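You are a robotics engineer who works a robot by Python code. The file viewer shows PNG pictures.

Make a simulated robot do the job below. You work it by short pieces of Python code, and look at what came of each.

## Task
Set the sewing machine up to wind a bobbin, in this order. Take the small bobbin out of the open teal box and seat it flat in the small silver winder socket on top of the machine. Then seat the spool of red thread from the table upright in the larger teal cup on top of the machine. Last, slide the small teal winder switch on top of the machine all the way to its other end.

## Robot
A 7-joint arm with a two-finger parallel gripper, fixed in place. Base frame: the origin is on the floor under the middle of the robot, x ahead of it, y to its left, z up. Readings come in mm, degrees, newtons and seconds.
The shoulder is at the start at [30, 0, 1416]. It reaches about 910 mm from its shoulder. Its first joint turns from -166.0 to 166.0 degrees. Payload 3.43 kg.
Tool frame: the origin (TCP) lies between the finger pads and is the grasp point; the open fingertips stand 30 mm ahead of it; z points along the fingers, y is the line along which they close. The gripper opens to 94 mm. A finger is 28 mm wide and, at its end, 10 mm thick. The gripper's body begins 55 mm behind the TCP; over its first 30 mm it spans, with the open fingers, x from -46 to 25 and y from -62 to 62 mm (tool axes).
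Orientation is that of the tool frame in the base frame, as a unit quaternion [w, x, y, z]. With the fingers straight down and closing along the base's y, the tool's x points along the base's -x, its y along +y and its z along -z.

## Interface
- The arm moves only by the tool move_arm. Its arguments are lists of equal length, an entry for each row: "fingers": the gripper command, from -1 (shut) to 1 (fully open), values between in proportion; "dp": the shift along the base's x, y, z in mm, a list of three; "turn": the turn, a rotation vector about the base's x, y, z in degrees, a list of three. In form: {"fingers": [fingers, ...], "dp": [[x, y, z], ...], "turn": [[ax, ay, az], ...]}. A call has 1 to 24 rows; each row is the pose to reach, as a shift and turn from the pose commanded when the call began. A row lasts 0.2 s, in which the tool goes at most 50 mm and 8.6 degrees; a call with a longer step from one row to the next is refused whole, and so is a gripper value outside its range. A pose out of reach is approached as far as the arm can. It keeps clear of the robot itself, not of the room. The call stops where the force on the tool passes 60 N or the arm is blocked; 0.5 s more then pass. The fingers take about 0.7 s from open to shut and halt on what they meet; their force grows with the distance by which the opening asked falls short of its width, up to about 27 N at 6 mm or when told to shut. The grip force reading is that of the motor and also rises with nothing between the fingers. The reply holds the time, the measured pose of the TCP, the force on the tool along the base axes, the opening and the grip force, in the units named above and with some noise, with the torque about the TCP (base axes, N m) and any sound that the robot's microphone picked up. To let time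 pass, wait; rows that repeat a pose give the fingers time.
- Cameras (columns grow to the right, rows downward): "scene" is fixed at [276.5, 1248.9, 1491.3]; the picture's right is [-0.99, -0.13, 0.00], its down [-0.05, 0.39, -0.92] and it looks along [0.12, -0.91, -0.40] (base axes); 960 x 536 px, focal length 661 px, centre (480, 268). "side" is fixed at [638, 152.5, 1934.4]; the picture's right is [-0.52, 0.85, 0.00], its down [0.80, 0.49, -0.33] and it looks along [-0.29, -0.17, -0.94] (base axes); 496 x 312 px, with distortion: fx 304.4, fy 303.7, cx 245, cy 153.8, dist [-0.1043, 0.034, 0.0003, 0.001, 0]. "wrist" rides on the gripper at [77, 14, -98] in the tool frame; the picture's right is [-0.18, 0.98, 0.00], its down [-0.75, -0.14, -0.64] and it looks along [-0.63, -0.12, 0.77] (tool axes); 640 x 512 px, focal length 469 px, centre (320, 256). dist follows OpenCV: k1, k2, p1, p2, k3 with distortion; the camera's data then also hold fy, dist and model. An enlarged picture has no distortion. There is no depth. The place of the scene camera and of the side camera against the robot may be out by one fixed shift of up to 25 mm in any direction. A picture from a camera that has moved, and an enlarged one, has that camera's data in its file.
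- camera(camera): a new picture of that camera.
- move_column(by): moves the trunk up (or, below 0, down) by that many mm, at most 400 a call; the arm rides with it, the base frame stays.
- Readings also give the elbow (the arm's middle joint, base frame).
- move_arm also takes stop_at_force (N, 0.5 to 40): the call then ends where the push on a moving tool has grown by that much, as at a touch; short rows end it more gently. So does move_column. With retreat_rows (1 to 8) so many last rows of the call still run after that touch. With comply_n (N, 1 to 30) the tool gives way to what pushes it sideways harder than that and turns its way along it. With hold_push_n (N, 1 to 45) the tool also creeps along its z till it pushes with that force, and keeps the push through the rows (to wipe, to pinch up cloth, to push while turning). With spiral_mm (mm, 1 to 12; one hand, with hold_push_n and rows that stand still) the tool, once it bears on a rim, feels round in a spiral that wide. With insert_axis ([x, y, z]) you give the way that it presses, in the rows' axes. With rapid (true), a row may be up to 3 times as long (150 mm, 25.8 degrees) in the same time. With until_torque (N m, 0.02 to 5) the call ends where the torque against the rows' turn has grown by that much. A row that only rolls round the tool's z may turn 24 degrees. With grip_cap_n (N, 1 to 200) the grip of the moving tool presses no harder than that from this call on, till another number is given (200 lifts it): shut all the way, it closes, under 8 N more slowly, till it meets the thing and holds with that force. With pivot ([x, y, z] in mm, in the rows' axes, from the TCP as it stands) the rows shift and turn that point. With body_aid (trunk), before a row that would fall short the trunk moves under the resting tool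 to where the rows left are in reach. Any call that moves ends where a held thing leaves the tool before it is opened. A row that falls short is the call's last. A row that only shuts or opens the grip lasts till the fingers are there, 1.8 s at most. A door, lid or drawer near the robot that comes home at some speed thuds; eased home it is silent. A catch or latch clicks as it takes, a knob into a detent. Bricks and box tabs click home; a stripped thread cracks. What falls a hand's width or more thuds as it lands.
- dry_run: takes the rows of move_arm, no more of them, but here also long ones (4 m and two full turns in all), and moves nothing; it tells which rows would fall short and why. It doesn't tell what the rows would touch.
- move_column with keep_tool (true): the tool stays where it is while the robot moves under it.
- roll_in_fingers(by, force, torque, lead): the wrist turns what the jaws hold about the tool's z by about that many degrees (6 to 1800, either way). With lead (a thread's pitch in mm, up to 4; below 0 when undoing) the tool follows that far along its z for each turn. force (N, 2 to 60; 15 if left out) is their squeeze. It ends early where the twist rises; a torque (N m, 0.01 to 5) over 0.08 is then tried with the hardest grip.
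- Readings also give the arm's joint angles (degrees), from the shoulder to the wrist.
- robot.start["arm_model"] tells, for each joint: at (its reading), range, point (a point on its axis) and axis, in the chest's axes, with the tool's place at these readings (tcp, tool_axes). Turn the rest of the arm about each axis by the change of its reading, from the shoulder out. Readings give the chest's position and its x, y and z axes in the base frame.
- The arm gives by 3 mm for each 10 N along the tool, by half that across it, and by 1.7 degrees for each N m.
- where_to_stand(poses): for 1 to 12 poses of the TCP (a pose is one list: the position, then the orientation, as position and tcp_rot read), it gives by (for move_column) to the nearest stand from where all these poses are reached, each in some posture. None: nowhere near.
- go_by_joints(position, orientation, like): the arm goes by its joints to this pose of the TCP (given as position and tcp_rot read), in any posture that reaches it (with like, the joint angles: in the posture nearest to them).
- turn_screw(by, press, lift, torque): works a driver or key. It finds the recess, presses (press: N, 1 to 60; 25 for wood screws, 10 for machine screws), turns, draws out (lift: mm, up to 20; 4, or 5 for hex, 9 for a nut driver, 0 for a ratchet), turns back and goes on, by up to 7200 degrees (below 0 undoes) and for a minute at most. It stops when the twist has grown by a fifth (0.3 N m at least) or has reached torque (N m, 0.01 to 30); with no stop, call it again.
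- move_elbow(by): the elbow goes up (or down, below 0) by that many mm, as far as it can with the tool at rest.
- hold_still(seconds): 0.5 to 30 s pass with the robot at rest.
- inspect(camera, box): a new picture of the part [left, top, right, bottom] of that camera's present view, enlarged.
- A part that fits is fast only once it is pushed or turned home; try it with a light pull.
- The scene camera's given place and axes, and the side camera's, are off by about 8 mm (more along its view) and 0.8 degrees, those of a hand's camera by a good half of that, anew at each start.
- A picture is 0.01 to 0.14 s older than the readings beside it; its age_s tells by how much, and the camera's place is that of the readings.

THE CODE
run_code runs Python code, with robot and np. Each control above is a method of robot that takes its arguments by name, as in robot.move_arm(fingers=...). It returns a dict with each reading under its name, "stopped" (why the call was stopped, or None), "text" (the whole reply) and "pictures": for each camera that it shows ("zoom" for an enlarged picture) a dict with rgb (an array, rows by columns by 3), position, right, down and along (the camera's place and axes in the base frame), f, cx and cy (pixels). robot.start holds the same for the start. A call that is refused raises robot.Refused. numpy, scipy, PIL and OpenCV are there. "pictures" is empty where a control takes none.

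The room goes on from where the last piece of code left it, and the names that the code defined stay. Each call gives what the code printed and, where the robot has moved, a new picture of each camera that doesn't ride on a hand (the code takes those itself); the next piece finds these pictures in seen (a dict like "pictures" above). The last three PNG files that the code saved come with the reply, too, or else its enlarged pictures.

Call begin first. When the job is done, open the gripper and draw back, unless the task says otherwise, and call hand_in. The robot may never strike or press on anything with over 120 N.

Request:
begin()

```text
The code runs in /workdir/runs/start0.
time_s: 0.0
position: [258.0, -270.0, 1306.1]
tcp_rot: [0.0, 0.001, 1.0, 0.0]
force: [0.1, -0.1, -0.4]
ft_torque: [-0.01, 0.0, -0.03]
grip_width: 93.9
grasp_force: 0.1
joint angles: [47.2, 14.1, -2.9, 129.7, 1.2, 36.2, -50.9]
elbow: [111.8, -93.4, 1759.7]
trunk travel left (down, up): [-425.0, 165.0]
chest position: [-0.1, -0.0, 1415.1]
chest axes: [[1.0, -0.0004, -0.0001], [0.0004, 1.0, 0.0001], [0.0001, -0.0001, 1.0]]
at 0 s; pictures: scene, side
```

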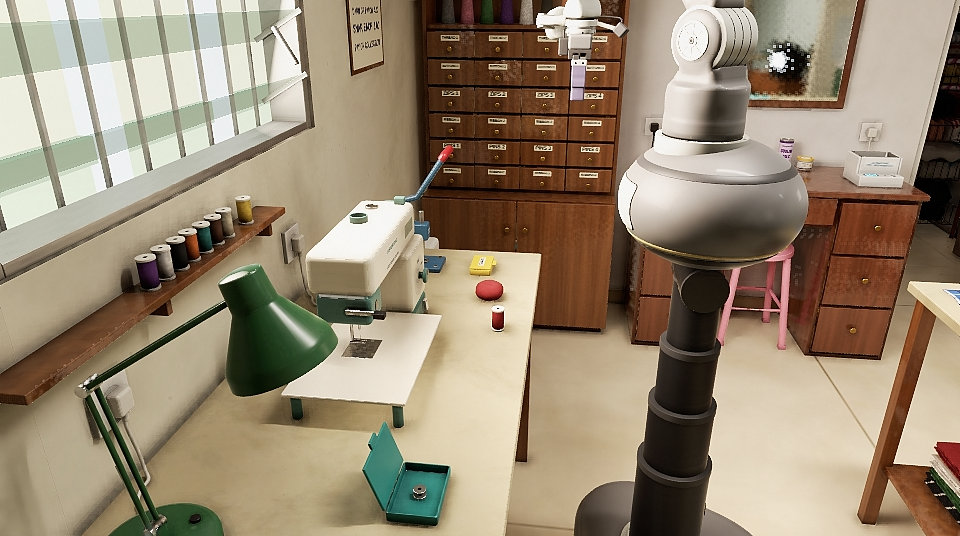

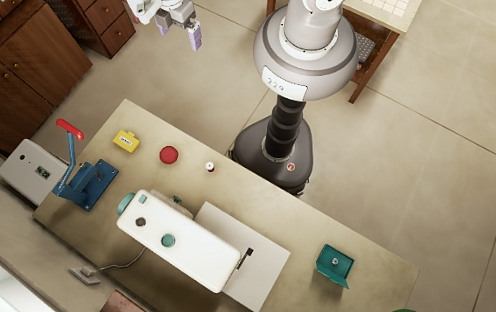

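```python
from PIL import Image
import json
print(robot.start.keys())
print(robot.start['arm_model'])
for k,v in robot.start['pictures'].items():
    print(k,{a:b for a,b in v.items() if a!='rgb'})
r=robot.inspect(camera='scene',box=[300,170,460,280]); Image.fromarray(r['pictures']['zoom']['rgb']).save('a.png'); print(r['text'])
r=robot.inspect(camera='side',box=[105,175,225,265]); Image.fromarray(r['pictures']['zoom']['rgb']).save('b.png')
r=robot.camera(camera='wrist'); Image.fromarray(r['pictures']['wrist']['rgb']).save('c.png'); print(r['text']); print({a:b for a,b in r['pictures']['wrist'].items() if a!='rgb'})
```

```text
dict_keys(['stopped', 'text', 'time_s', 'position', 'tcp_rot', 'force', 'ft_torque', 'grip_width', 'grasp_force', 'joint angles', 'elbow', 'trunk travel left (down, up)', 'chest position', 'chest axes', 'pictures', 'arm_model'])
{'at': [47.18, 14.07, -2.89, 129.69, 1.17, 36.24, -50.9], 'range': [[-164.0, 164.0], [-84.0, 118.0], [-147.0, 147.0], [2.0, 147.0], [-164.0, 164.0], [-115.0, 115.0], [-172.0, 172.0]], 'point': [[29.8, 0.1, -165.4], [29.8, 0.2, 0.2], [47.9, -19.3, 106.2], [113.2, -92.7, 344.2], [173.0, -165.1, 279.7], [258.2, -270.0, 95.5], [258.2, -270.1, 25.5]], 'axis': [[0.0001, -0.0001, -1.0], [0.7335, 0.6797, 0.0], [0.1651, -0.1782, 0.97], [0.7658, 0.6429, -0.0122], [0.3728, -0.4594, -0.8062], [0.7763, 0.6303, -0.0002], [0.0002, -0.0005, -1.0]], 'slides': [False, False, False, False, False, False, False], 'tcp': [258.2, -270.1, -109.5], 'tool_axes': [[-1.0, 0.0005, -0.0002], [0.0005, 1.0, -0.0005], [0.0002, -0.0005, -1.0]]}
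scene {'position': array([ 276.5, 1248.9, 1491.3]), 'right': array([-0.9914, -0.1307,  0.    ]), 'down': array([-0.0518,  0.3926, -0.9183]), 'along': array([ 0.12  , -0.9104, -0.396 ]), 'f': 660.8, 'cx': 480.0, 'cy': 268.0, 'age_s': 0.02}
wrist {'position': array([ 182.2, -256.4, 1404.1]), 'right': array([ 1.829e-01,  9.831e-01, -9.000e-04]), 'down': array([ 0.7539, -0.1397,  0.6419]), 'along': array([ 0.631 , -0.1181, -0.7668]), 'f': 469.4, 'cx': 320.0, 'cy': 256.0, 'age_s': 0.038}
side {'position': array([ 638. ,  152.5, 1934.4]), 'right': array([-0.5217,  0.8532,  0.    ]), 'down': array([ 0.8041,  0.4917, -0.3341]), 'along': array([-0.2851, -0.1743, -0.9425]), 'f': 304.4, 'cx': 245.0, 'cy': 153.8, 'fy': 303.7, 'dist': array([-0.1043,  0.034 ,  0.0003,  0.001 ,  0.    ]), 'model': 'radial', 'age_s': 0.041}
4.87 times; it has an f, cx and cy of its own
taken
{'position': array([ 182.2, -256.4, 1404.1]), 'right': array([ 1.829e-01,  9.831e-01, -9.000e-04]), 'down': array([ 0.7539, -0.1397,  0.6419]), 'along': array([ 0.631 , -0.1181, -0.7668]), 'f': 469.4, 'cx': 320.0, 'cy': 256.0, 'age_s': 0.038}
at 0 s; pictures: a.png, b.png, c.png
```

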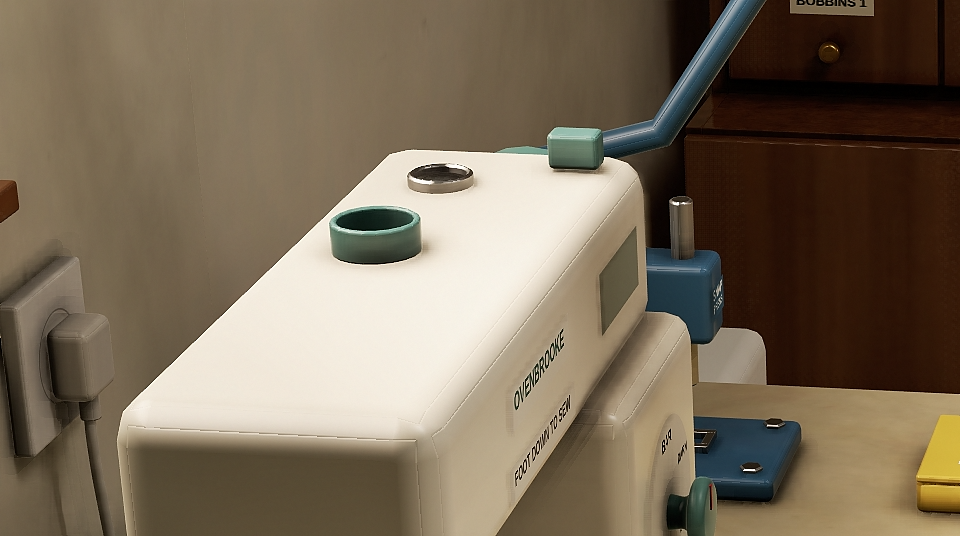

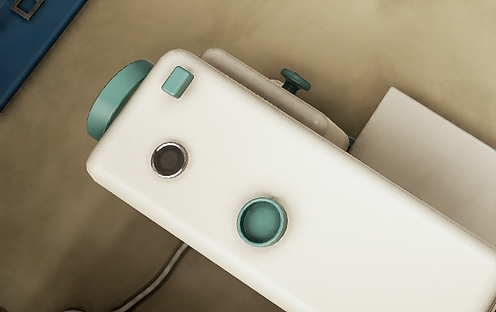

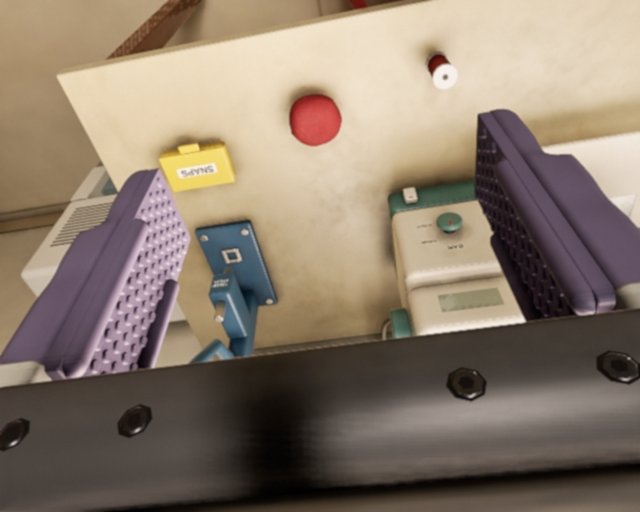

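```python
import cv2
from scipy.spatial.transform import Rotation as Rot
np.set_printoptions(precision=2,suppress=True)
def ray(p,u,v):
    if 'dist' in p and p['dist'] is not None:
        K=np.array([[p['f'],0,p['cx']],[0,p.get('fy',p['f']),p['cy']],[0,0,1]])
        x,y=cv2.undistortPoints(np.array([[[u,v]]],float),K,np.array(p['dist'],float))[0,0]
    else:
        x,y=(u-p['cx'])/p['f'],(v-p['cy'])/p['f']
    d=np.array(p['along'])+x*np.array(p['right'])+y*np.array(p['down'])
    return np.array(p['position'],float),d/np.linalg.norm(d)
def tri(rays):
    A=np.zeros((3,3));b=np.zeros(3)
    for o,d in rays:
        M=np.eye(3)-np.outer(d,d);A+=M;b+=M@o
    x=np.linalg.solve(A,b)
    return x,[round(float(np.linalg.norm(np.cross(x-o,d))),2) for o,d in rays]
def onz(p,u,v,z):
    o,d=ray(p,u,v);return o+d*(z-o[2])/d[2]
def proj(p,X):
    d=np.array(X,float)-p['position'];z=d@p['along']
    return np.stack([p['cx']+p['f']*(d@p['right'])/z,p['cy']+p['f']*(d@p['down'])/z],-1)
S=robot.start['pictures']
sc,sd,wr=S['scene'],S['side'],S['wrist']
pts={'cup':((359,215),(168,240)),'sock':((372,206),(141,222)),'switch':((399.5,198),(143,198)),'spooltop':((498,308),(209.5,166),(444,76)),'bobbin':((419,490),(335,261)),'pinc':((489,287),(169,155),(316,119)),'tblcorner':((541,253),(126,98),(58,75)),'presshandle':((446,153),(70,128))}
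for k,v in pts.items():
    print(k,tri([ray(c,*q) for c,q in zip((sc,sd,wr),v)]))
r=robot.inspect(camera='scene',box=[340,410,480,535]); Image.fromarray(r['pictures']['zoom']['rgb']).save('a.png')
r=robot.inspect(camera='side',box=[295,230,375,300]); Image.fromarray(r['pictures']['zoom']['rgb']).save('b.png')
r=robot.inspect(camera='scene',box=[440,270,560,345]); Image.fromarray(r['pictures']['zoom']['rgb']).save('c.png')
```

```text
cup (array([ 711.12,  -65.85, 1029.97]), [3.04, 3.04])
sock (array([ 712.99, -169.65, 1016.98]), [2.93, 2.93])
switch (array([ 653.14, -203.59, 1028.8 ]), [5.34, 5.34])
spooltop (array([ 414.48, -143.33,  791.43]), [6.14, 9.46, 5.77])
bobbin (array([474.16, 443.48, 753.05]), [6.16, 6.16])
pinc (array([ 456.07, -319.34,  761.24]), [5.6, 9.71, 5.55])
tblcorner (array([ 335.4 , -671.44,  724.59]), [6.66, 12.58, 7.66])
presshandle (array([ 601.3 , -541.35, 1058.25]), [6.85, 6.85])
at 0 s; pictures: a.png, b.png, c.png
```

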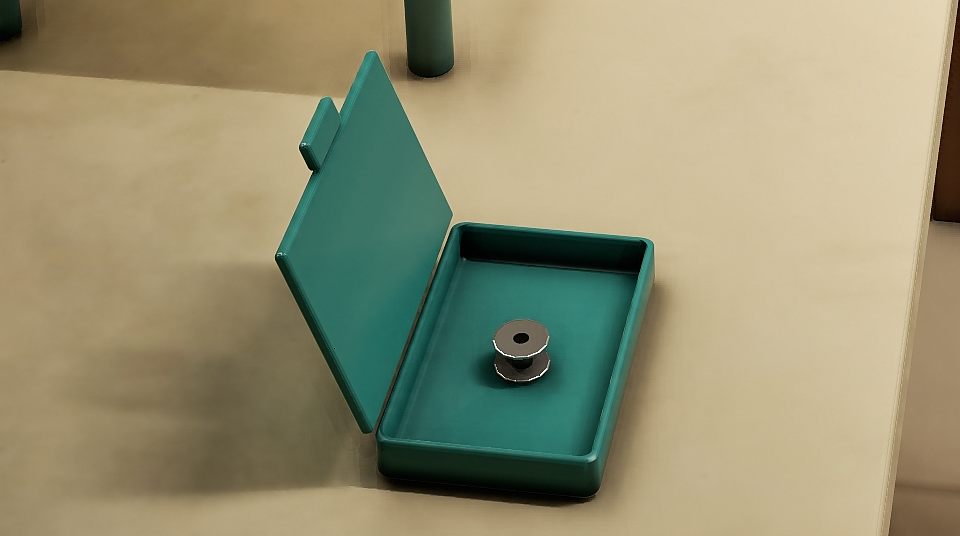

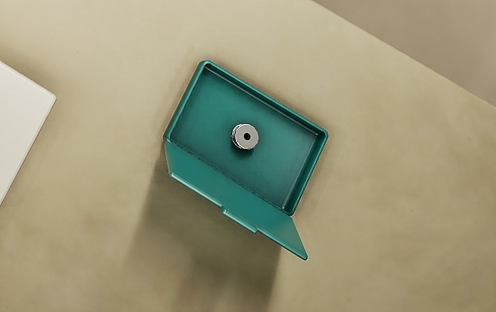

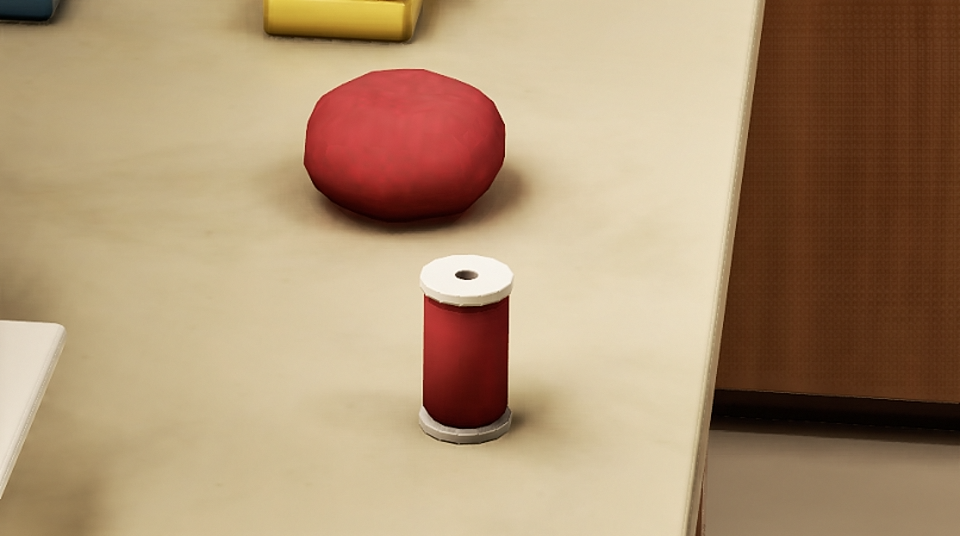

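```python
Q0=[0,0,1,0]
print(robot.where_to_stand(poses=[[474,443,765]+Q0,[713,-170,1040]+Q0,[711,-66,1060]+Q0,[414,-143,780]+Q0,[650,-200,1200]+Q0,[474,443,950]+Q0]))
print(onz(sc,175,525,750), onz(sd,402,311,750))
for z in (900,950,1000,1050,1100): print(z,onz(sc,285,360,z),onz(sc,245,272,z+100))
r=robot.hold_still(seconds=0.5); print(r['text']); print(r.keys())
```

```text
{'stopped': None, 'text': 'by: None', 'by': None, 'pictures': {}}
[825.18 562.49 750.  ] [500.67 737.06 750.  ]
900 [734.04 326.51 900.  ] [ 854.3   194.82 1000.  ]
950 [695.35 404.51 950.  ] [ 795.5   302.09 1050.  ]
1000 [ 656.66  482.51 1000.  ] [ 736.69  409.37 1100.  ]
1050 [ 617.97  560.5  1050.  ] [ 677.89  516.64 1150.  ]
1100 [ 579.28  638.5  1100.  ] [ 619.09  623.92 1200.  ]
time_s: 0.5
position: [258.1, -269.9, 1306.1]
tcp_rot: [0.0, 0.0, 1.0, 0.0]
force: [0.0, 0.4, 0.4]
mean force: [0.16, 0.17, 0.39]
ft_torque: [-0.01, 0.03, 0.0]
grip_width: 93.9
grasp_force: 0.1
joint angles: [47.2, 14.1, -2.9, 129.7, 1.2, 36.2, -50.9]
elbow: [111.8, -93.4, 1759.7]
trunk travel left (down, up): [-425.0, 165.0]
chest position: [-0.1, -0.0, 1415.1]
chest axes: [[1.0, 0.0001, -0.0001], [-0.0001, 1.0, 0.0001], [0.0001, -0.0001, 1.0]]
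dict_keys(['stopped', 'text', 'time_s', 'position', 'tcp_rot', 'force', 'mean force', 'ft_torque', 'grip_width', 'grasp_force', 'joint angles', 'elbow', 'trunk travel left (down, up)', 'chest position', 'chest axes', 'pictures'])
at 1 s; pictures: scene, side
```

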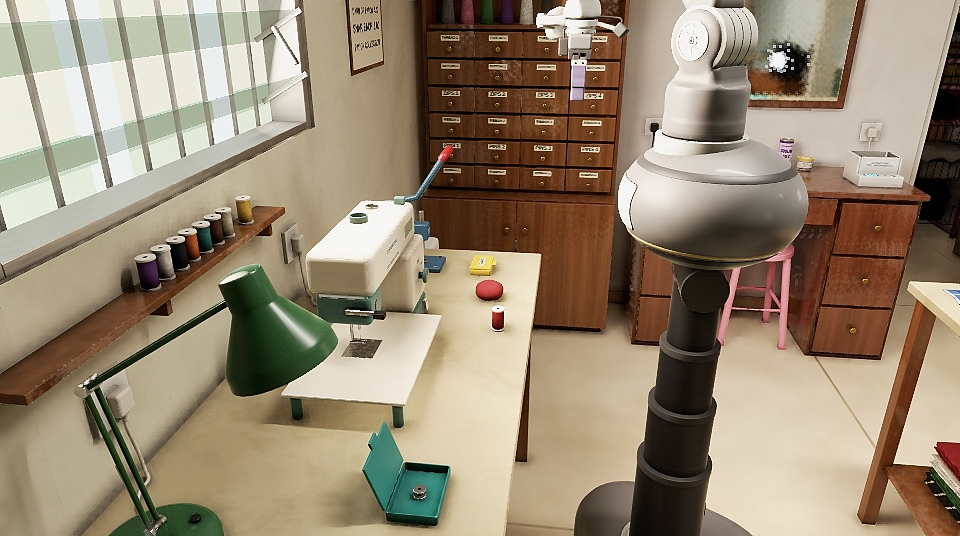

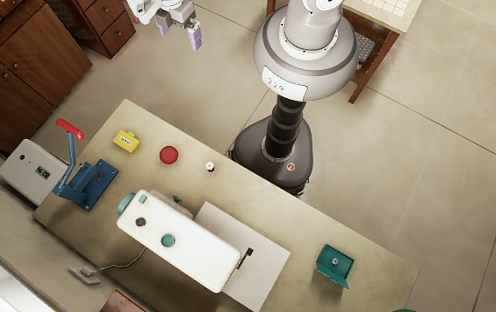

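```python
for p in [[474,443,765],[713,-170,1040],[711,-66,1060],[414,-143,780],[650,-200,1200],[474,443,950],[713,-170,1150]]:
    print(p,robot.where_to_stand(poses=[p+Q0])['text'])
r=robot.inspect(camera='side',box=[340,240,496,312]); Image.fromarray(r['pictures']['zoom']['rgb']).save('b.png')
for z in (900,950,1000,1050,1100): print(z,onz(sd,402,309,z))
```

```text
[474, 443, 765] by: -400.0
[713, -170, 1040] by: None
[711, -66, 1060] by: None
[414, -143, 780] by: -100.0
[650, -200, 1200] by: 0.0
[474, 443, 950] by: -200.0
[713, -170, 1150] by: None
900 [512.6  660.63 900.  ]
950 [518.66 636.07 950.  ]
1000 [ 524.72  611.51 1000.  ]
1050 [ 530.79  586.95 1050.  ]
1100 [ 536.85  562.39 1100.  ]
at 1 s; pictures: scene, side, b.png
```

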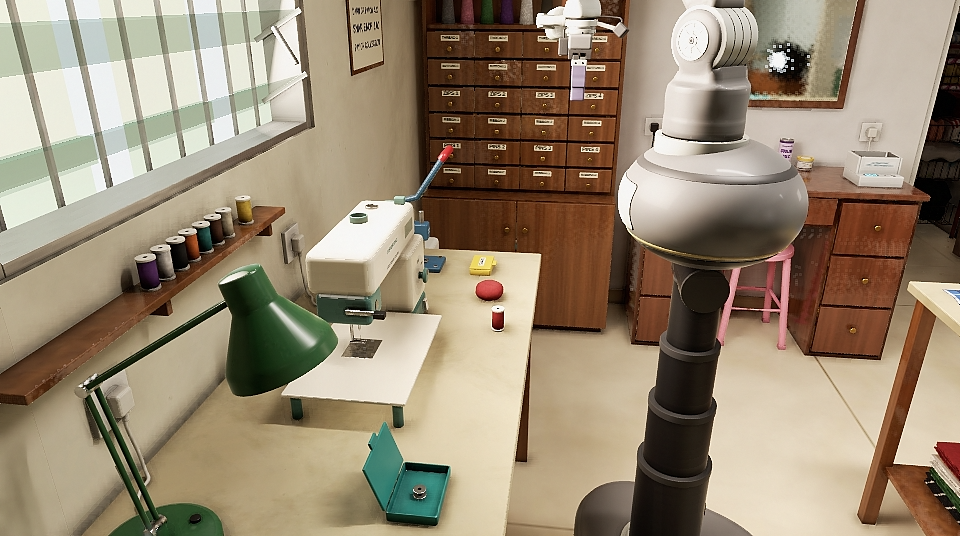

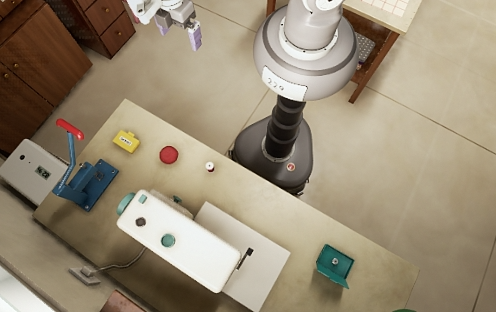

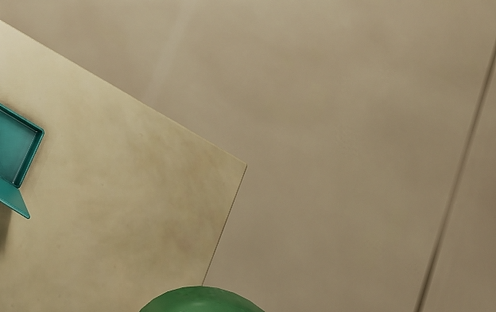

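```python
R0=Rot.from_quat([0,1,0,0])
def q2R(q): return Rot.from_quat([q[1],q[2],q[3],q[0]])
def R2q(R):
    x,y,z,w=R.as_quat(); return [float(w),float(x),float(y),float(z)]
def ori(yaw=0,tilt=0,roll=0):
    # tilt>0: fingers point outward (+x before yaw)
    return Rot.from_euler('z',yaw,degrees=True)*Rot.from_euler('y',-tilt,degrees=True)*Rot.from_euler('x',roll,degrees=True)*R0
print(ori(0,15).apply([0,0,1]))
for tilt in (3,6,9,12,15,20):
    for nm,p,yaw in [('sock',[713,-170,1050],-14),('sock0',[713,-170,1050],0),('cup',[711,-66,1070],-5),('bob',[474,443,775],0),('bob45',[474,443,775],45)]:
        print(tilt,nm,robot.where_to_stand(poses=[p+R2q(ori(yaw,tilt))])['text'],end=' | ')
    print()
```

```text
[ 0.26  0.   -0.97]
3 sock by: None | 3 sock0 by: None | 3 cup by: None | 3 bob by: -400.0 | 3 bob45 by: -400.0 | 
6 sock by: None | 6 sock0 by: None | 6 cup by: -100.0 | 6 bob by: -400.0 | 6 bob45 by: -400.0 | 
9 sock by: None | 9 sock0 by: None | 9 cup by: -100.0 | 9 bob by: -400.0 | 9 bob45 by: -400.0 | 
12 sock by: -100.0 | 12 sock0 by: -100.0 | 12 cup by: -100.0 | 12 bob by: -400.0 | 12 bob45 by: -400.0 | 
15 sock by: -100.0 | 15 sock0 by: -100.0 | 15 cup by: -100.0 | 15 bob by: -400.0 | 15 bob45 by: -400.0 | 
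20 sock by: -100.0 | 20 sock0 by: -100.0 | 20 cup by: -100.0 | 20 bob by: -400.0 | 20 bob45 by: -400.0 |
at 1 s; pictures: scene, side
```

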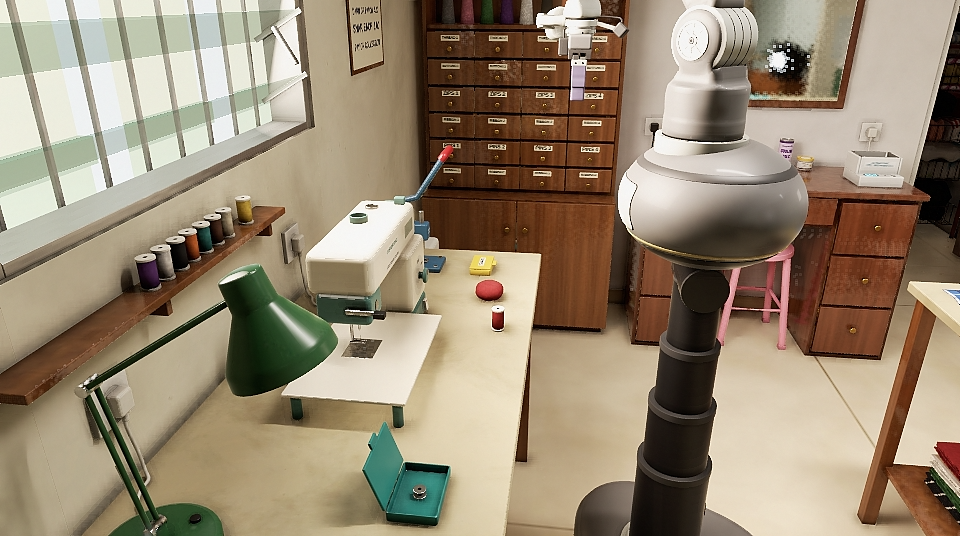

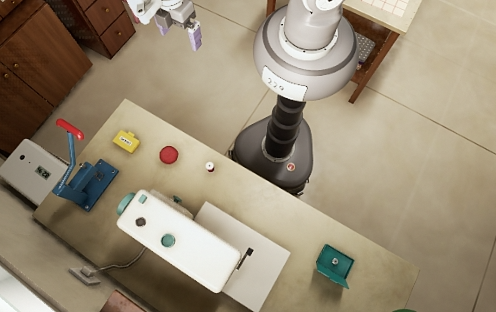

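```python
st={'r':r}
def state():
    r=robot.hold_still(seconds=0.5); st['r']=r; return r
r=state()
cmd={'p':np.array(r['position'],float),'R':R0,'g':1.0}
def brief(r):
    R=q2R(r['tcp_rot']); z=R.apply([0,0,1]); y=R.apply([0,1,0])
    print('t',r['time_s'],'p',r['position'],'z',np.round(z,3).tolist(),'y',np.round(y,3).tolist(),'F',r.get('mean force',r['force']),'w',r['grip_width'],'gf',r['grasp_force'],'J',r['joint angles'],'trunk',r['trunk travel left (down, up)'],'STOP' if r['stopped'] else '',r['stopped'] or '')
    for l in r['text'].split('\n'):
        if not any(l.startswith(k) for k in ('time_s','position','tcp_rot','force','mean force','ft_torque','grip_width','grasp_force','joint angles','elbow','trunk travel','chest')): print('   >',l)
def rows(p,R,g,step=35,rstep=6,hold=0,g0=None):
    dp=np.array(p,float)-cmd['p']; rv=(R*cmd['R'].inv()).as_rotvec(degrees=True)
    n=int(max(1,np.ceil(np.linalg.norm(dp)/step),np.ceil(np.linalg.norm(rv)/rstep)))
    return dp,rv,n
def go(p=None,R=None,g=None,step=35,rstep=6,hold=1,quiet=False,**kw):
    p=cmd['p'].copy() if p is None else np.array(p,float); R=cmd['R'] if R is None else R; g=cmd['g'] if g is None else g
    dp,rv,n=rows(p,R,g,step,rstep)
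    done=0; p0=cmd['p'].copy(); Rs=cmd['R']
    while done<n:
        m=min(n-done,24-hold); last=(done+m==n)
        ks=list(range(1,m+1))+([m]*hold if last else [])
        r=robot.move_arm(fingers=[float(g)]*len(ks),dp=[(dp*k/n).tolist() for k in ks],turn=[(rv*k/n).tolist() for k in ks],**kw)
        done+=m; cmd['g']=g
        cmd['p']=p0+dp*done/n; cmd['R']=Rot.from_rotvec(rv*done/n,degrees=True)*Rs
        st['r']=r
        if r['stopped'] or np.linalg.norm(cmd['p']-r['position'])>4:
            print('!! off by',cmd['p']-r['position'])
            cmd['p']=np.array(r['position'],float); cmd['R']=q2R(r['tcp_rot']); break
    if not quiet: brief(r)
    return r
def dry(p,R):
    dp,rv,n=rows(p,R,1,60,10); n=min(n,24)
    print(robot.dry_run(fingers=[cmd['g']]*n,dp=[(dp*k/n).tolist() for k in range(1,n+1)],turn=[(rv*k/n).tolist() for k in range(1,n+1)])['text'])
def col(by,keep=True):
    r=robot.move_column(by=by,keep_tool=keep) if keep else robot.move_column(by=by)
    st['r']=r; cmd['p']=np.array(r['position'],float); brief(r); return r
V={}
def snap(name,save=None,box=None,cam='wrist'):
    r=robot.inspect(camera=cam,box=[int(b) for b in box]) if box is not None else robot.camera(camera=cam)
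    p=r['pictures']['zoom' if box is not None else cam]; p=dict(p); p['tcp']=np.array(st['r']['position'],float); p['R']=q2R(st['r']['tcp_rot']); p['w']=st['r']['grip_width']
    V[name]=p
    if save: Image.fromarray(p['rgb']).save(save)
    return p
col(-100,keep=False)
dry([620,-170,1150],ori(0,0))
```

```text
t 2.7 p [258.6, -270.1, 1205.8] z [0.0, 0.0, -1.0] y [0.0, 1.0, 0.0] F [0.7, -0.5, 1.0] w 93.9 gf 0.0 J [46.8, 13.9, -3.3, 129.6, 1.3, 36.5, -51.1] trunk [-325.0, 265.0]  
every row is in reach
at 3 s; pictures: scene, side
```

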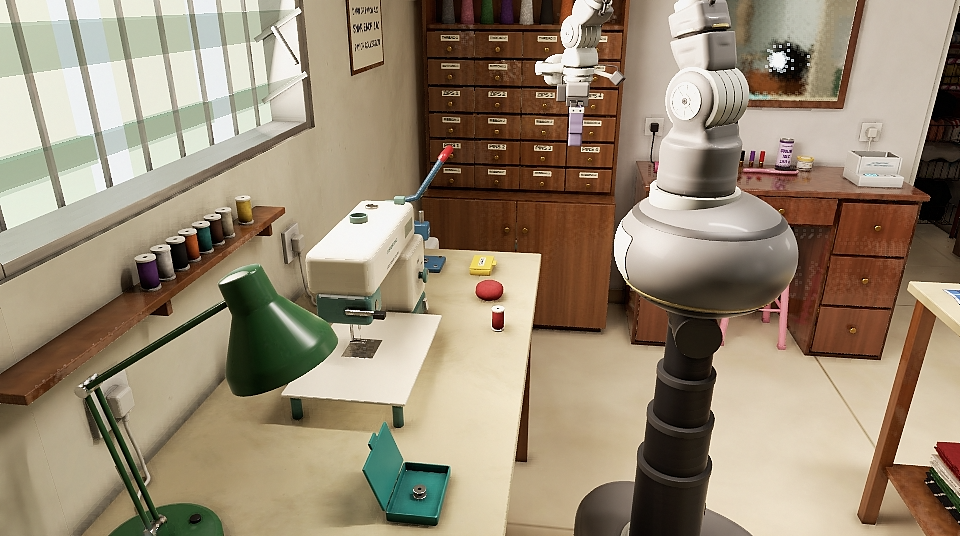

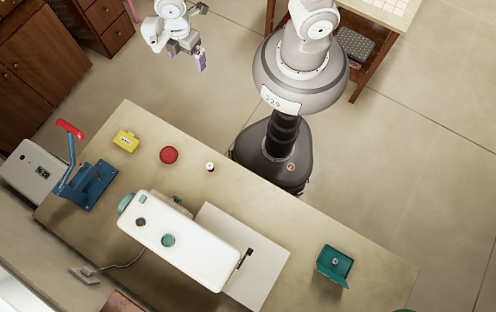

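```python
go([620,-150,1150],ori(0,0))
state(); snap('m1','a.png')
```

```text
t 5.5 p [621.7, -149.0, 1148.5] z [-0.004, 0.0, -1.0] y [0.002, 1.0, -0.0] F [-0.6, 0.8, 0.3] w 93.9 gf 0.1 J [14.3, 52.2, 0.2, 71.4, -0.3, 56.6, -13.9] trunk [-325.0, 265.0]  
   > joints allow a turn about the tool's z of: [210.0, -180.0]
at 6 s; pictures: scene, side, a.png
```

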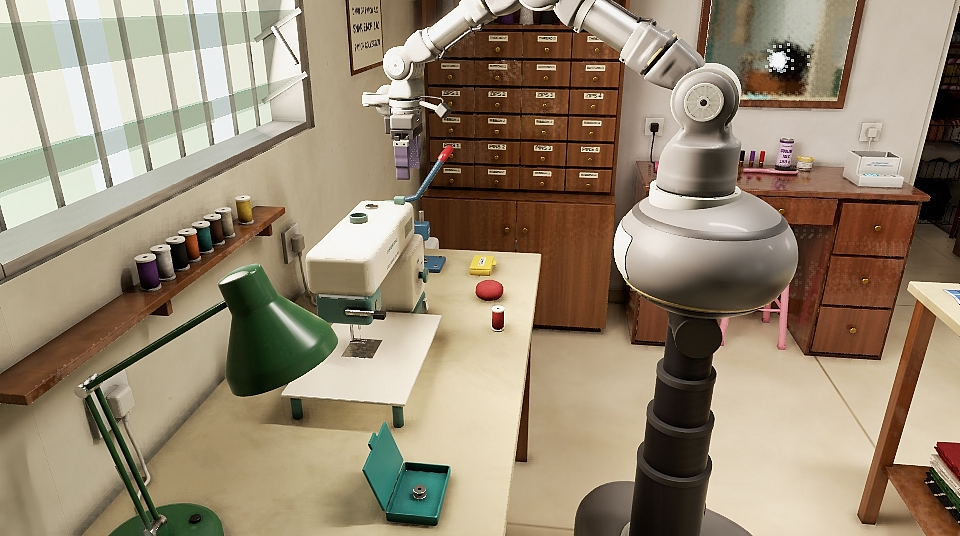

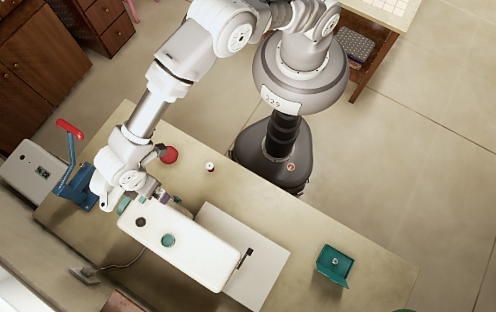

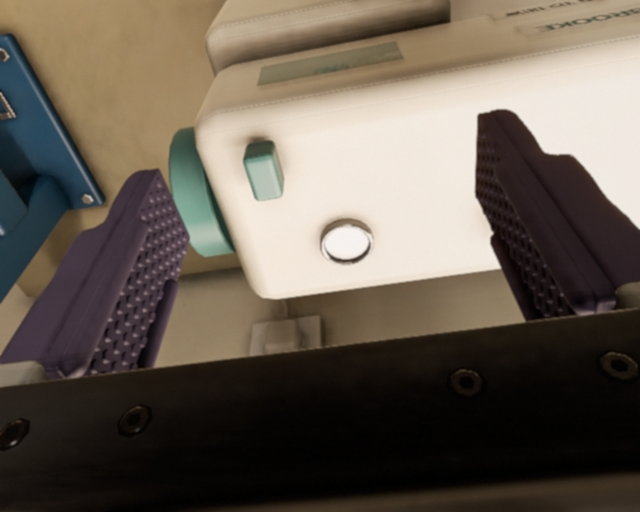

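```python
snap('m1z','a.png',box=[220,120,400,280])
go([660,-130,1110],ori(0,0)); state(); snap('m2','b.png')
go([650,-110,1100],ori(40,0)); state(); snap('m3','c.png')
```

```text
!! off by [-3.   1.5 -2.3]
t 6.9 p [663.0, -131.5, 1112.3] z [-0.004, 0.0, -1.0] y [0.0, 1.0, 0.0] F [0.3, 0.1, -0.4] w 93.9 gf 0.0 J [11.8, 61.7, 0.2, 58.9, -0.3, 59.6, -11.5] trunk [-325.0, 265.0]  
   > joints allow a turn about the tool's z of: [210.0, -180.0]
!! off by [ 3.7 -0.3  3.1]
t 9.6 p [646.3, -109.7, 1096.9] z [0.006, 0.002, -1.0] y [-0.646, 0.763, -0.002] F [-0.8, 0.5, -0.2] w 93.9 gf 0.1 J [14.8, 59.2, 8.7, 67.3, -9.0, 53.7, -45.2] trunk [-325.0, 265.0]  
   > joints allow a turn about the tool's z of: [250.0, -150.0]
at 10 s; pictures: scene, side, a.png, b.png, c.png
```

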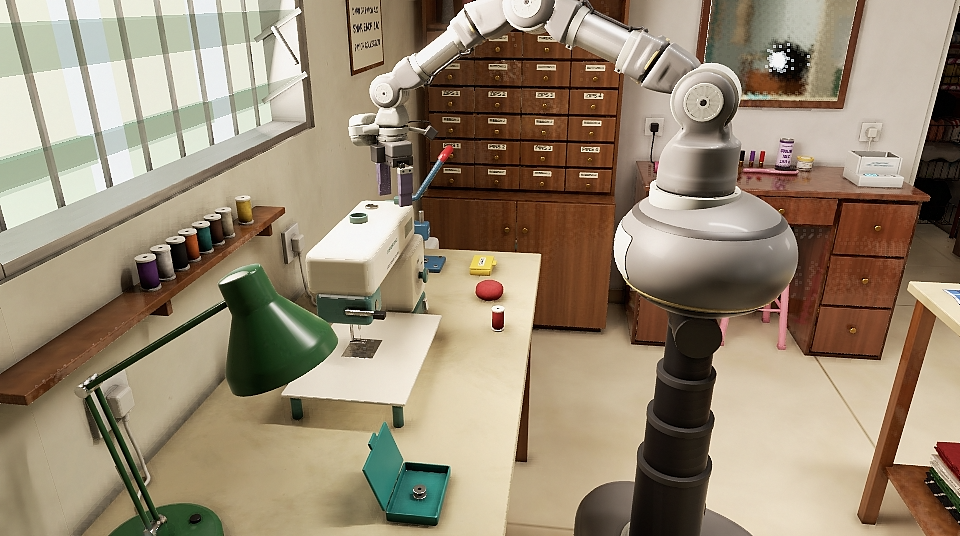

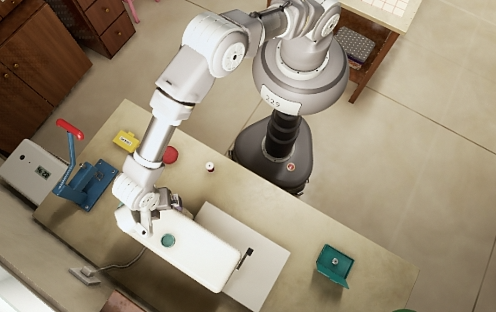

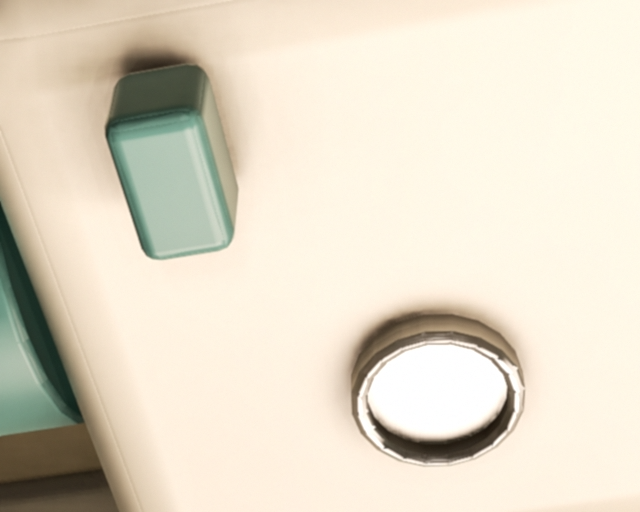

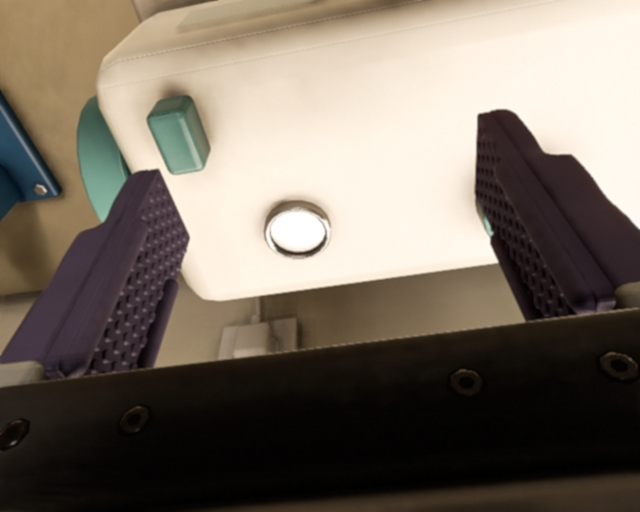

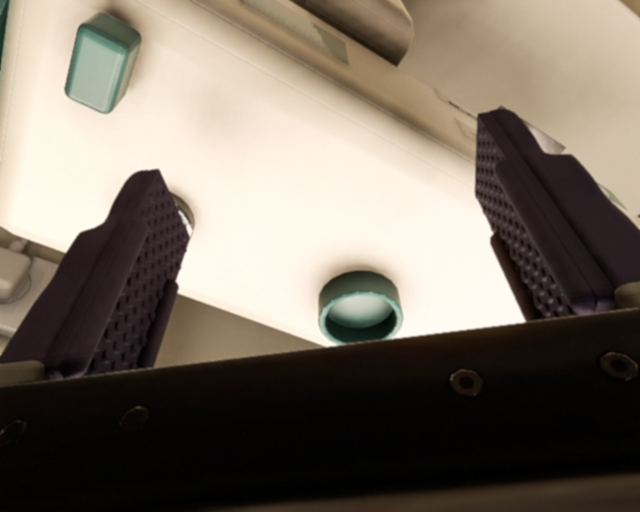

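```python
print(cmd['p']); 
for i in range(2): brief(state())
for k in ('m1','m2','m3'):
    p=V[k]; print(k,p['tcp'],p['R'].inv().apply(p['position']-p['tcp']),p['R'].inv().apply(p['along'])*100)
```

```text
[ 646.3 -109.7 1096.9]
t 10.6 p [646.3, -109.9, 1096.9] z [0.006, 0.002, -1.0] y [-0.646, 0.763, -0.002] F [0.19, 0.21, -0.06] w 93.9 gf 0.0 J [14.8, 59.2, 8.7, 67.2, -9.0, 53.8, -45.1] trunk [-325.0, 265.0]  
t 11.1 p [646.3, -109.9, 1096.9] z [0.006, 0.002, -1.0] y [-0.646, 0.763, -0.002] F [0.05, -0.05, -0.23] w 93.9 gf 0.0 J [14.8, 59.2, 8.7, 67.2, -9.0, 53.8, -45.1] trunk [-325.0, 265.0]  
m1 [ 622.9 -149.2 1149.3] [ 77.23  12.94 -97.97] [-63.06 -12.1   76.66]
m2 [ 663.  -131.4 1112.3] [ 77.3  15.5 -97.3] [-63.02 -11.89  76.73]
m3 [ 646.3 -109.9 1097. ] [ 76.9   13.99 -99.46] [-63.16 -11.97  76.6 ]
at 11 s; pictures: scene, side
```

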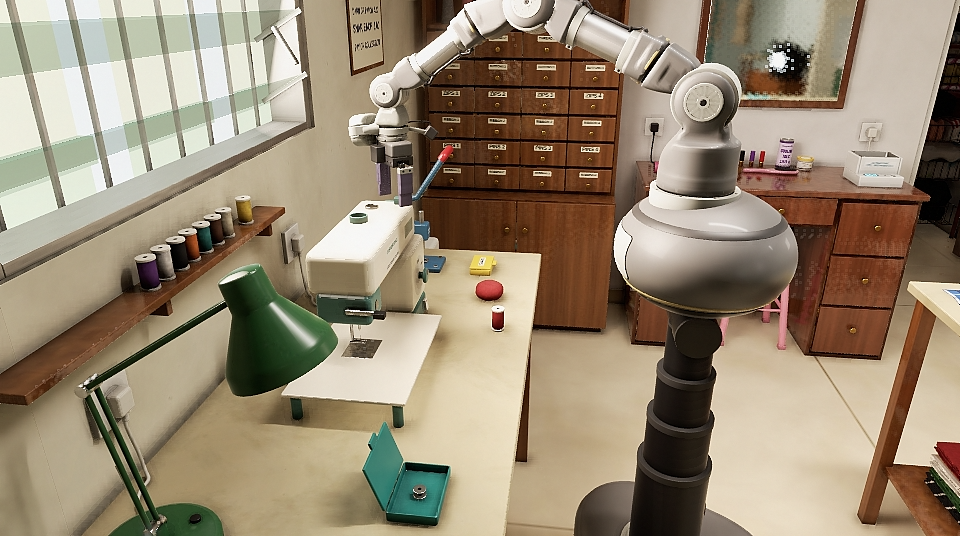

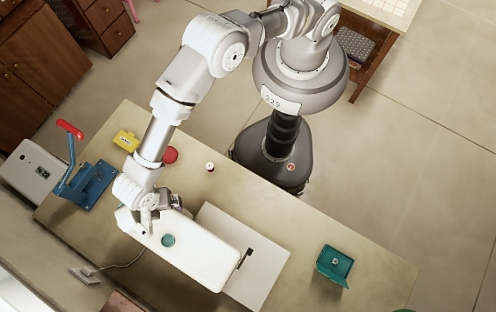

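```python
def go(p=None,R=None,g=None,step=35,rstep=6,hold=1,quiet=False,**kw):
    p=cmd['p'].copy() if p is None else np.array(p,float); R=cmd['R'] if R is None else R; g=cmd['g'] if g is None else g
    dp,rv,n=rows(p,R,g,step,rstep)
    done=0; p0=cmd['p'].copy(); Rs=cmd['R']
    while done<n:
        m=min(n-done,24-hold); last=(done+m==n)
        ks=list(range(1,m+1))+([m]*hold if last else [])
        r=robot.move_arm(fingers=[float(g)]*len(ks),dp=[(dp*k/n).tolist() for k in ks],turn=[(rv*k/n).tolist() for k in ks],**kw)
        done+=m; cmd['g']=g
        cmd['p']=p0+dp*done/n; cmd['R']=Rot.from_rotvec(rv*done/n,degrees=True)*Rs
        st['r']=r
        if r['stopped'] or np.linalg.norm(cmd['p']-r['position'])>10:
            print('!! off by',cmd['p']-r['position'],r['stopped'])
            cmd['p']=np.array(r['position'],float); cmd['R']=q2R(r['tcp_rot']); break
    if not quiet: brief(r)
    return r
def zoomat(name,X,half=55,save=None):
    p=snap('_'); u,v=proj(p,X); 
    u=min(max(u,half*1.25),640-half*1.25); v=min(max(v,half),512-half)
    return snap(name,save,box=[u-half*1.25,v-half,u+half*1.25,v+half])
def montage(names,fn,cols=3,scale=1.0):
    ims=[Image.fromarray(V[n]['rgb']) for n in names]
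    w=max(i.width for i in ims);h=max(i.height for i in ims)
    M=Image.new('RGB',(w*min(cols,len(ims)),h*((len(ims)+cols-1)//cols)))
    for k,i in enumerate(ims): M.paste(i,((k%cols)*w,(k//cols)*h))
    if scale!=1: M=M.resize((int(M.width*scale),int(M.height*scale)),Image.LANCZOS)
    M.save(fn)
sock,_=tri([ray(V['m1'],347,243),ray(V['m2'],297,232)]); print(sock,_)
cup=onz(V['m3'],360,317,sock[2]+9); print(cup)
zoomat('c1',cup)
go([660,-140,1100],ori(-35,0)); state(); snap('m4'); zoomat('s4',sock)
go([665,-185,1090],ori(35,5)); state(); snap('m5'); zoomat('s5',sock)
go([690,-172,1085],ori(0,13)); state(); snap('m6'); zoomat('s6',sock)
montage(['m4','m5','m6'],'a.png'); montage(['s4','s5','s6','c1'],'b.png',2)
```

```text
[ 721.24 -153.18 1024.37] [0.57, 0.57]
[ 723.86  -43.31 1033.37]
t 14.2 p [661.1, -137.5, 1100.4] z [-0.005, 0.006, -1.0] y [0.574, 0.819, 0.002] F [0.1, 0.9, 0.0] w 93.9 gf 0.1 J [9.0, 62.9, -7.2, 58.7, 7.8, 59.2, 18.8] trunk [-325.0, 265.0]  
   > joints allow a turn about the tool's z of: [170.0, -220.0]
t 17.9 p [666.3, -184.2, 1089.6] z [0.067, 0.054, -0.996] y [-0.573, 0.819, 0.006] F [-0.4, -1.3, 0.8] w 93.9 gf 0.0 J [21.7, 65.0, 9.6, 56.6, -5.6, 56.1, -49.7] trunk [-325.0, 265.0]  
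   > joints allow a turn about the tool's z of: [250.0, -140.0]
t 20.0 p [690.4, -170.4, 1085.7] z [0.219, 0.001, -0.976] y [0.006, 1.0, 0.003] F [-0.3, 0.1, -0.1] w 93.9 gf 0.0 J [16.5, 62.8, 2.0, 62.3, 2.6, 42.7, -17.1] trunk [-325.0, 265.0]  
   > joints allow a turn about the tool's z of: [220.0, -180.0]
at 21 s; pictures: scene, side, a.png, b.png
```

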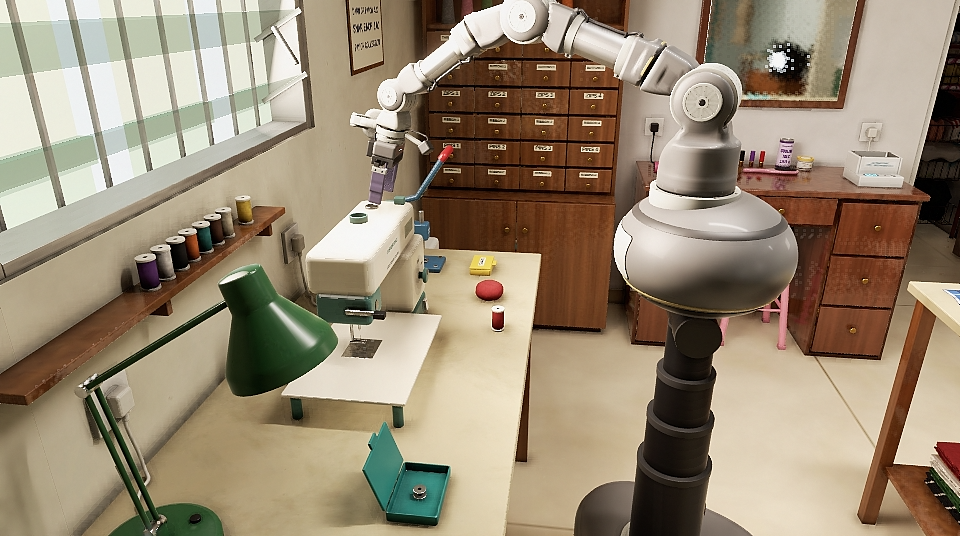

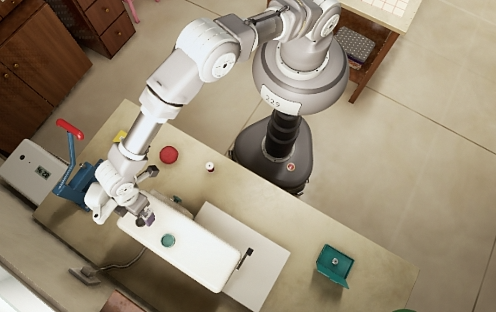

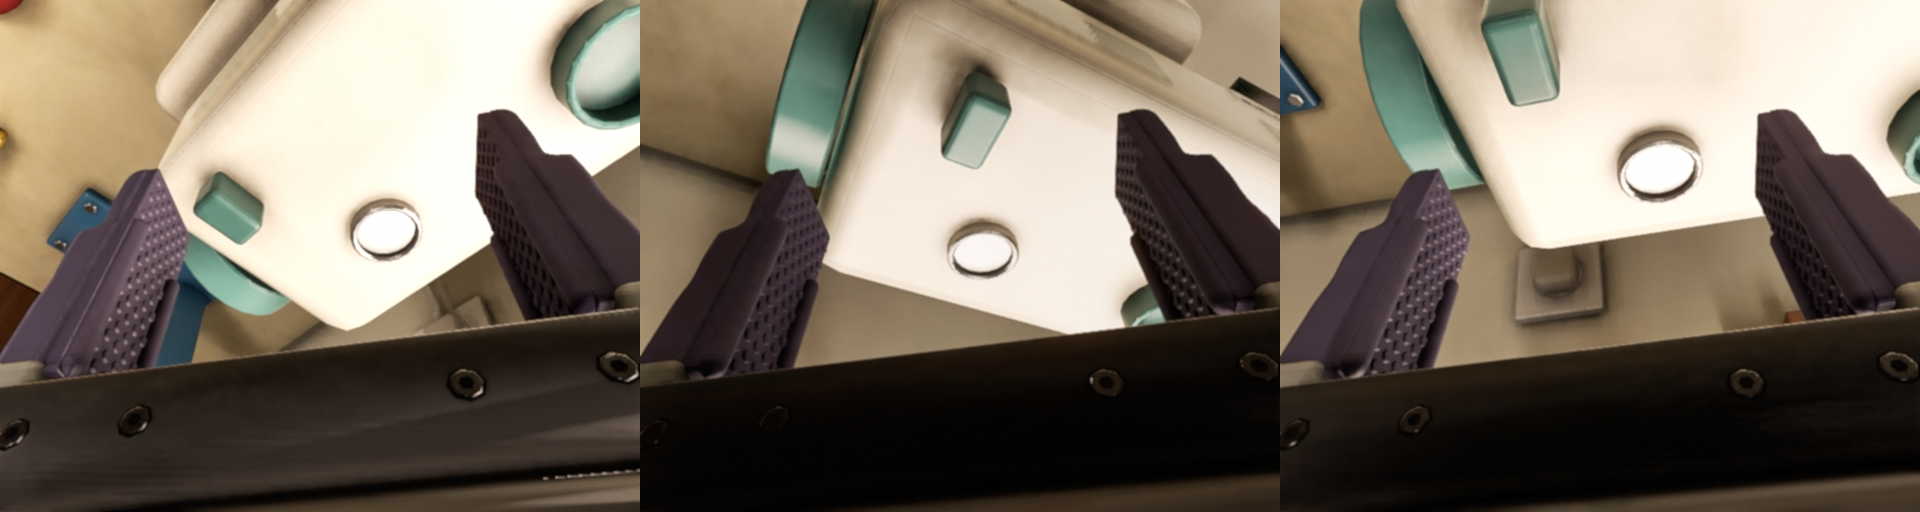

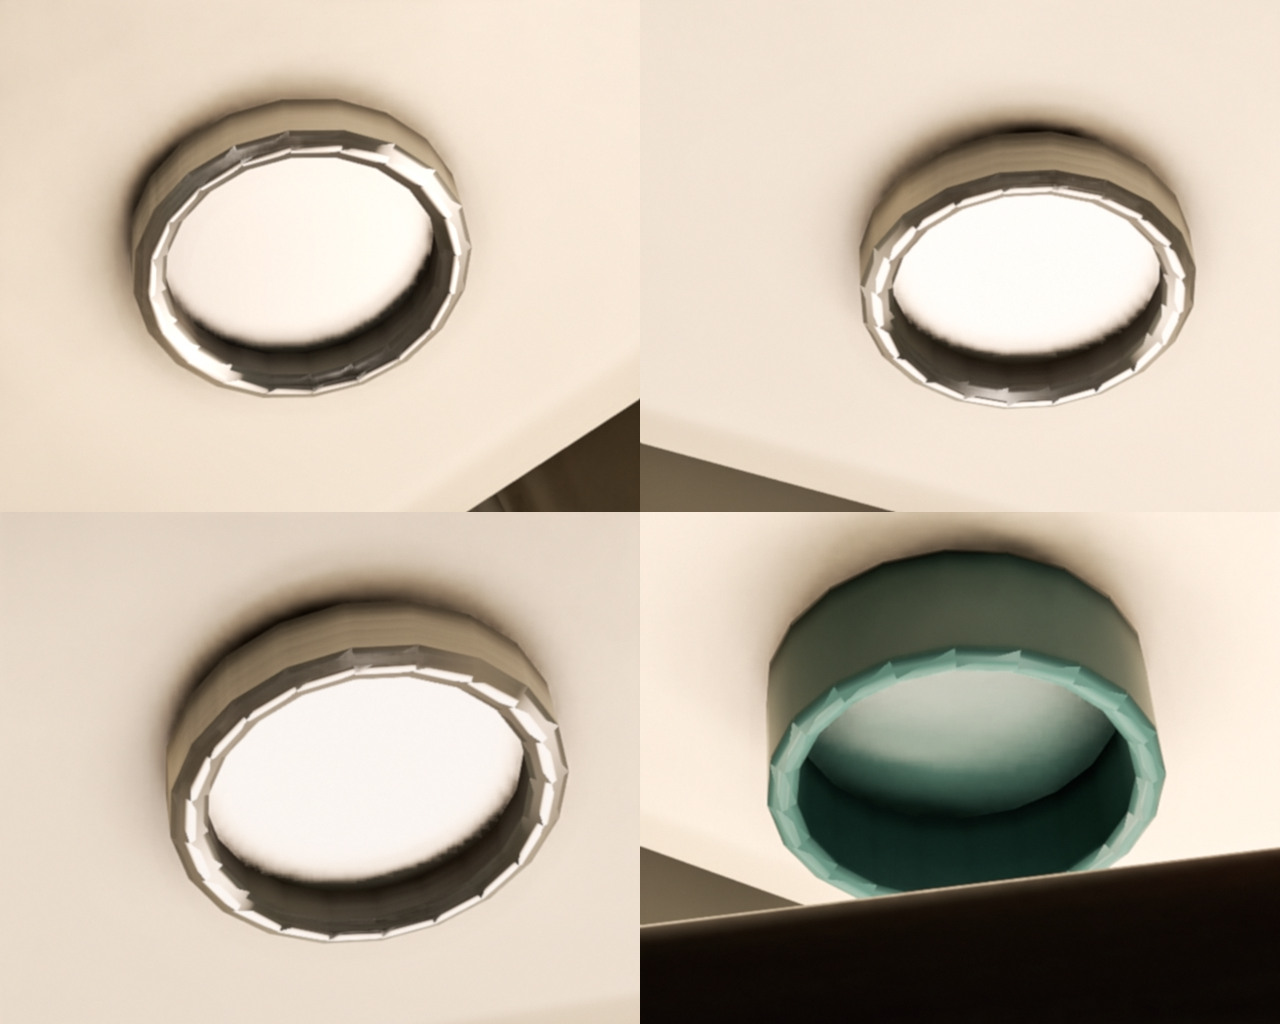

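```python
from scipy.optimize import least_squares
snap('fl',box=[110,150,235,250]); snap('fr',box=[440,100,565,200]); montage(['fl','fr'],'a.png')
p=V['m6']
for sx in (14,-14):
    for sy in (-47,47):
        print(sx,sy,proj(p,p['tcp']+p['R'].apply([sx,sy,30])))
print(proj(p,p['tcp']),proj(p,p['tcp']+p['R'].apply([0,0,30])))
obs={'s4':([(133,288),(147,333),(186,372),(242,393),(310,396),(374,380),(428,345),(461,298),(471,248),(460,205),(345,131),(288,131),(233,147)],[(160,167),(215,120),(281,99),(338,99),(393,116),(433,146)],[(166,260),(230,172),(290,155),(345,157),(400,179),(432,220)]),
's5':([(222,290),(234,336),(268,377),(320,402),(378,408),(436,401),(490,376),(532,337),(554,289),(555,258),(410,171),(350,176),(455,180)],[(248,188),(292,152),(349,133),(410,131),(467,146),(514,178)],[(253,280),(300,218),(385,194),(470,210),(519,262)]),
's6':([(171,324),(195,373),(252,412),(330,431),(385,428),(455,403),(518,361),(556,309),(568,256),(556,211),(418,134),(355,135),(290,152)],[(185,198),(232,142),(300,105),(365,88),(434,93),(500,117),(535,152)],[(208,288),(265,203),(370,163),(470,180),(523,235)]),
'm1z':([(352,405),(365,440),(400,460),(440,465),(485,450),(515,422),(525,390),(445,332)],[(380,332),(430,314),(475,320)],[(368,400),(440,344),(507,390)])}
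HE=np.zeros(6)
def corr(p,he=None):
    he=HE if he is None else he
    q=dict(p); R=p['R']; dR=R*Rot.from_rotvec(he[3:],degrees=True)*R.inv()
    q['position']=p['position']+R.apply(he[:3])
    for k in ('right','down','along'): q[k]=dR.apply(p[k])
    return q
def circ_res(p,pts,c,z,rad):
    return [np.linalg.norm(onz(p,u,v,z)[:2]-c)-rad for u,v in pts]
def f(x,usehe):
    he=x[6:]*usehe; out=[]
    for k,(t,b,i) in obs.items():
        p=corr(V[k],he)
        out+=circ_res(p,t,x[:2],x[2],x[3])+circ_res(p,b,x[:2],x[4],x[3])+circ_res(p,i,x[:2],x[2],x[5])
    return np.r_[np.array(out)/0.7,x[6:9]/3,x[9:]/0.3]
for u in (0,1):
    s=least_squares(f,np.r_[sock,15,1018,12,np.zeros(6)],args=(u,)); print(s.x,np.sqrt(np.mean(s.fun**2))*.7)
for k,(t,b,i) in obs.items():
    print(k,onz(V[k],*np.mean([np.min(t,0),np.max(t,0)],0),1024))
```

```text
14 -47 [162.54 172.  ]
14 47 [471.84 118.3 ]
-14 -47 [194.45 241.67]
-14 47 [470.11 199.23]
[320.06 244.99] [319.81 185.92]
[ 713.13 -150.99 1037.     15.59 1031.89   12.82    0.      0.      0.
    0.      0.      0.  ] 0.7797848429875268
[ 713.07 -151.63 1044.44   15.42 1039.31   12.67   -2.39   -4.29   -7.28
   -0.75    0.37   -0.7 ] 0.49683159286862333
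s4 [ 720.71 -155.4  1024.  ]
s5 [ 722.83 -144.89 1024.  ]
s6 [ 725.26 -149.44 1024.  ]
m1z [ 723.39 -153.61 1024.  ]
at 21 s; pictures: a.png
```

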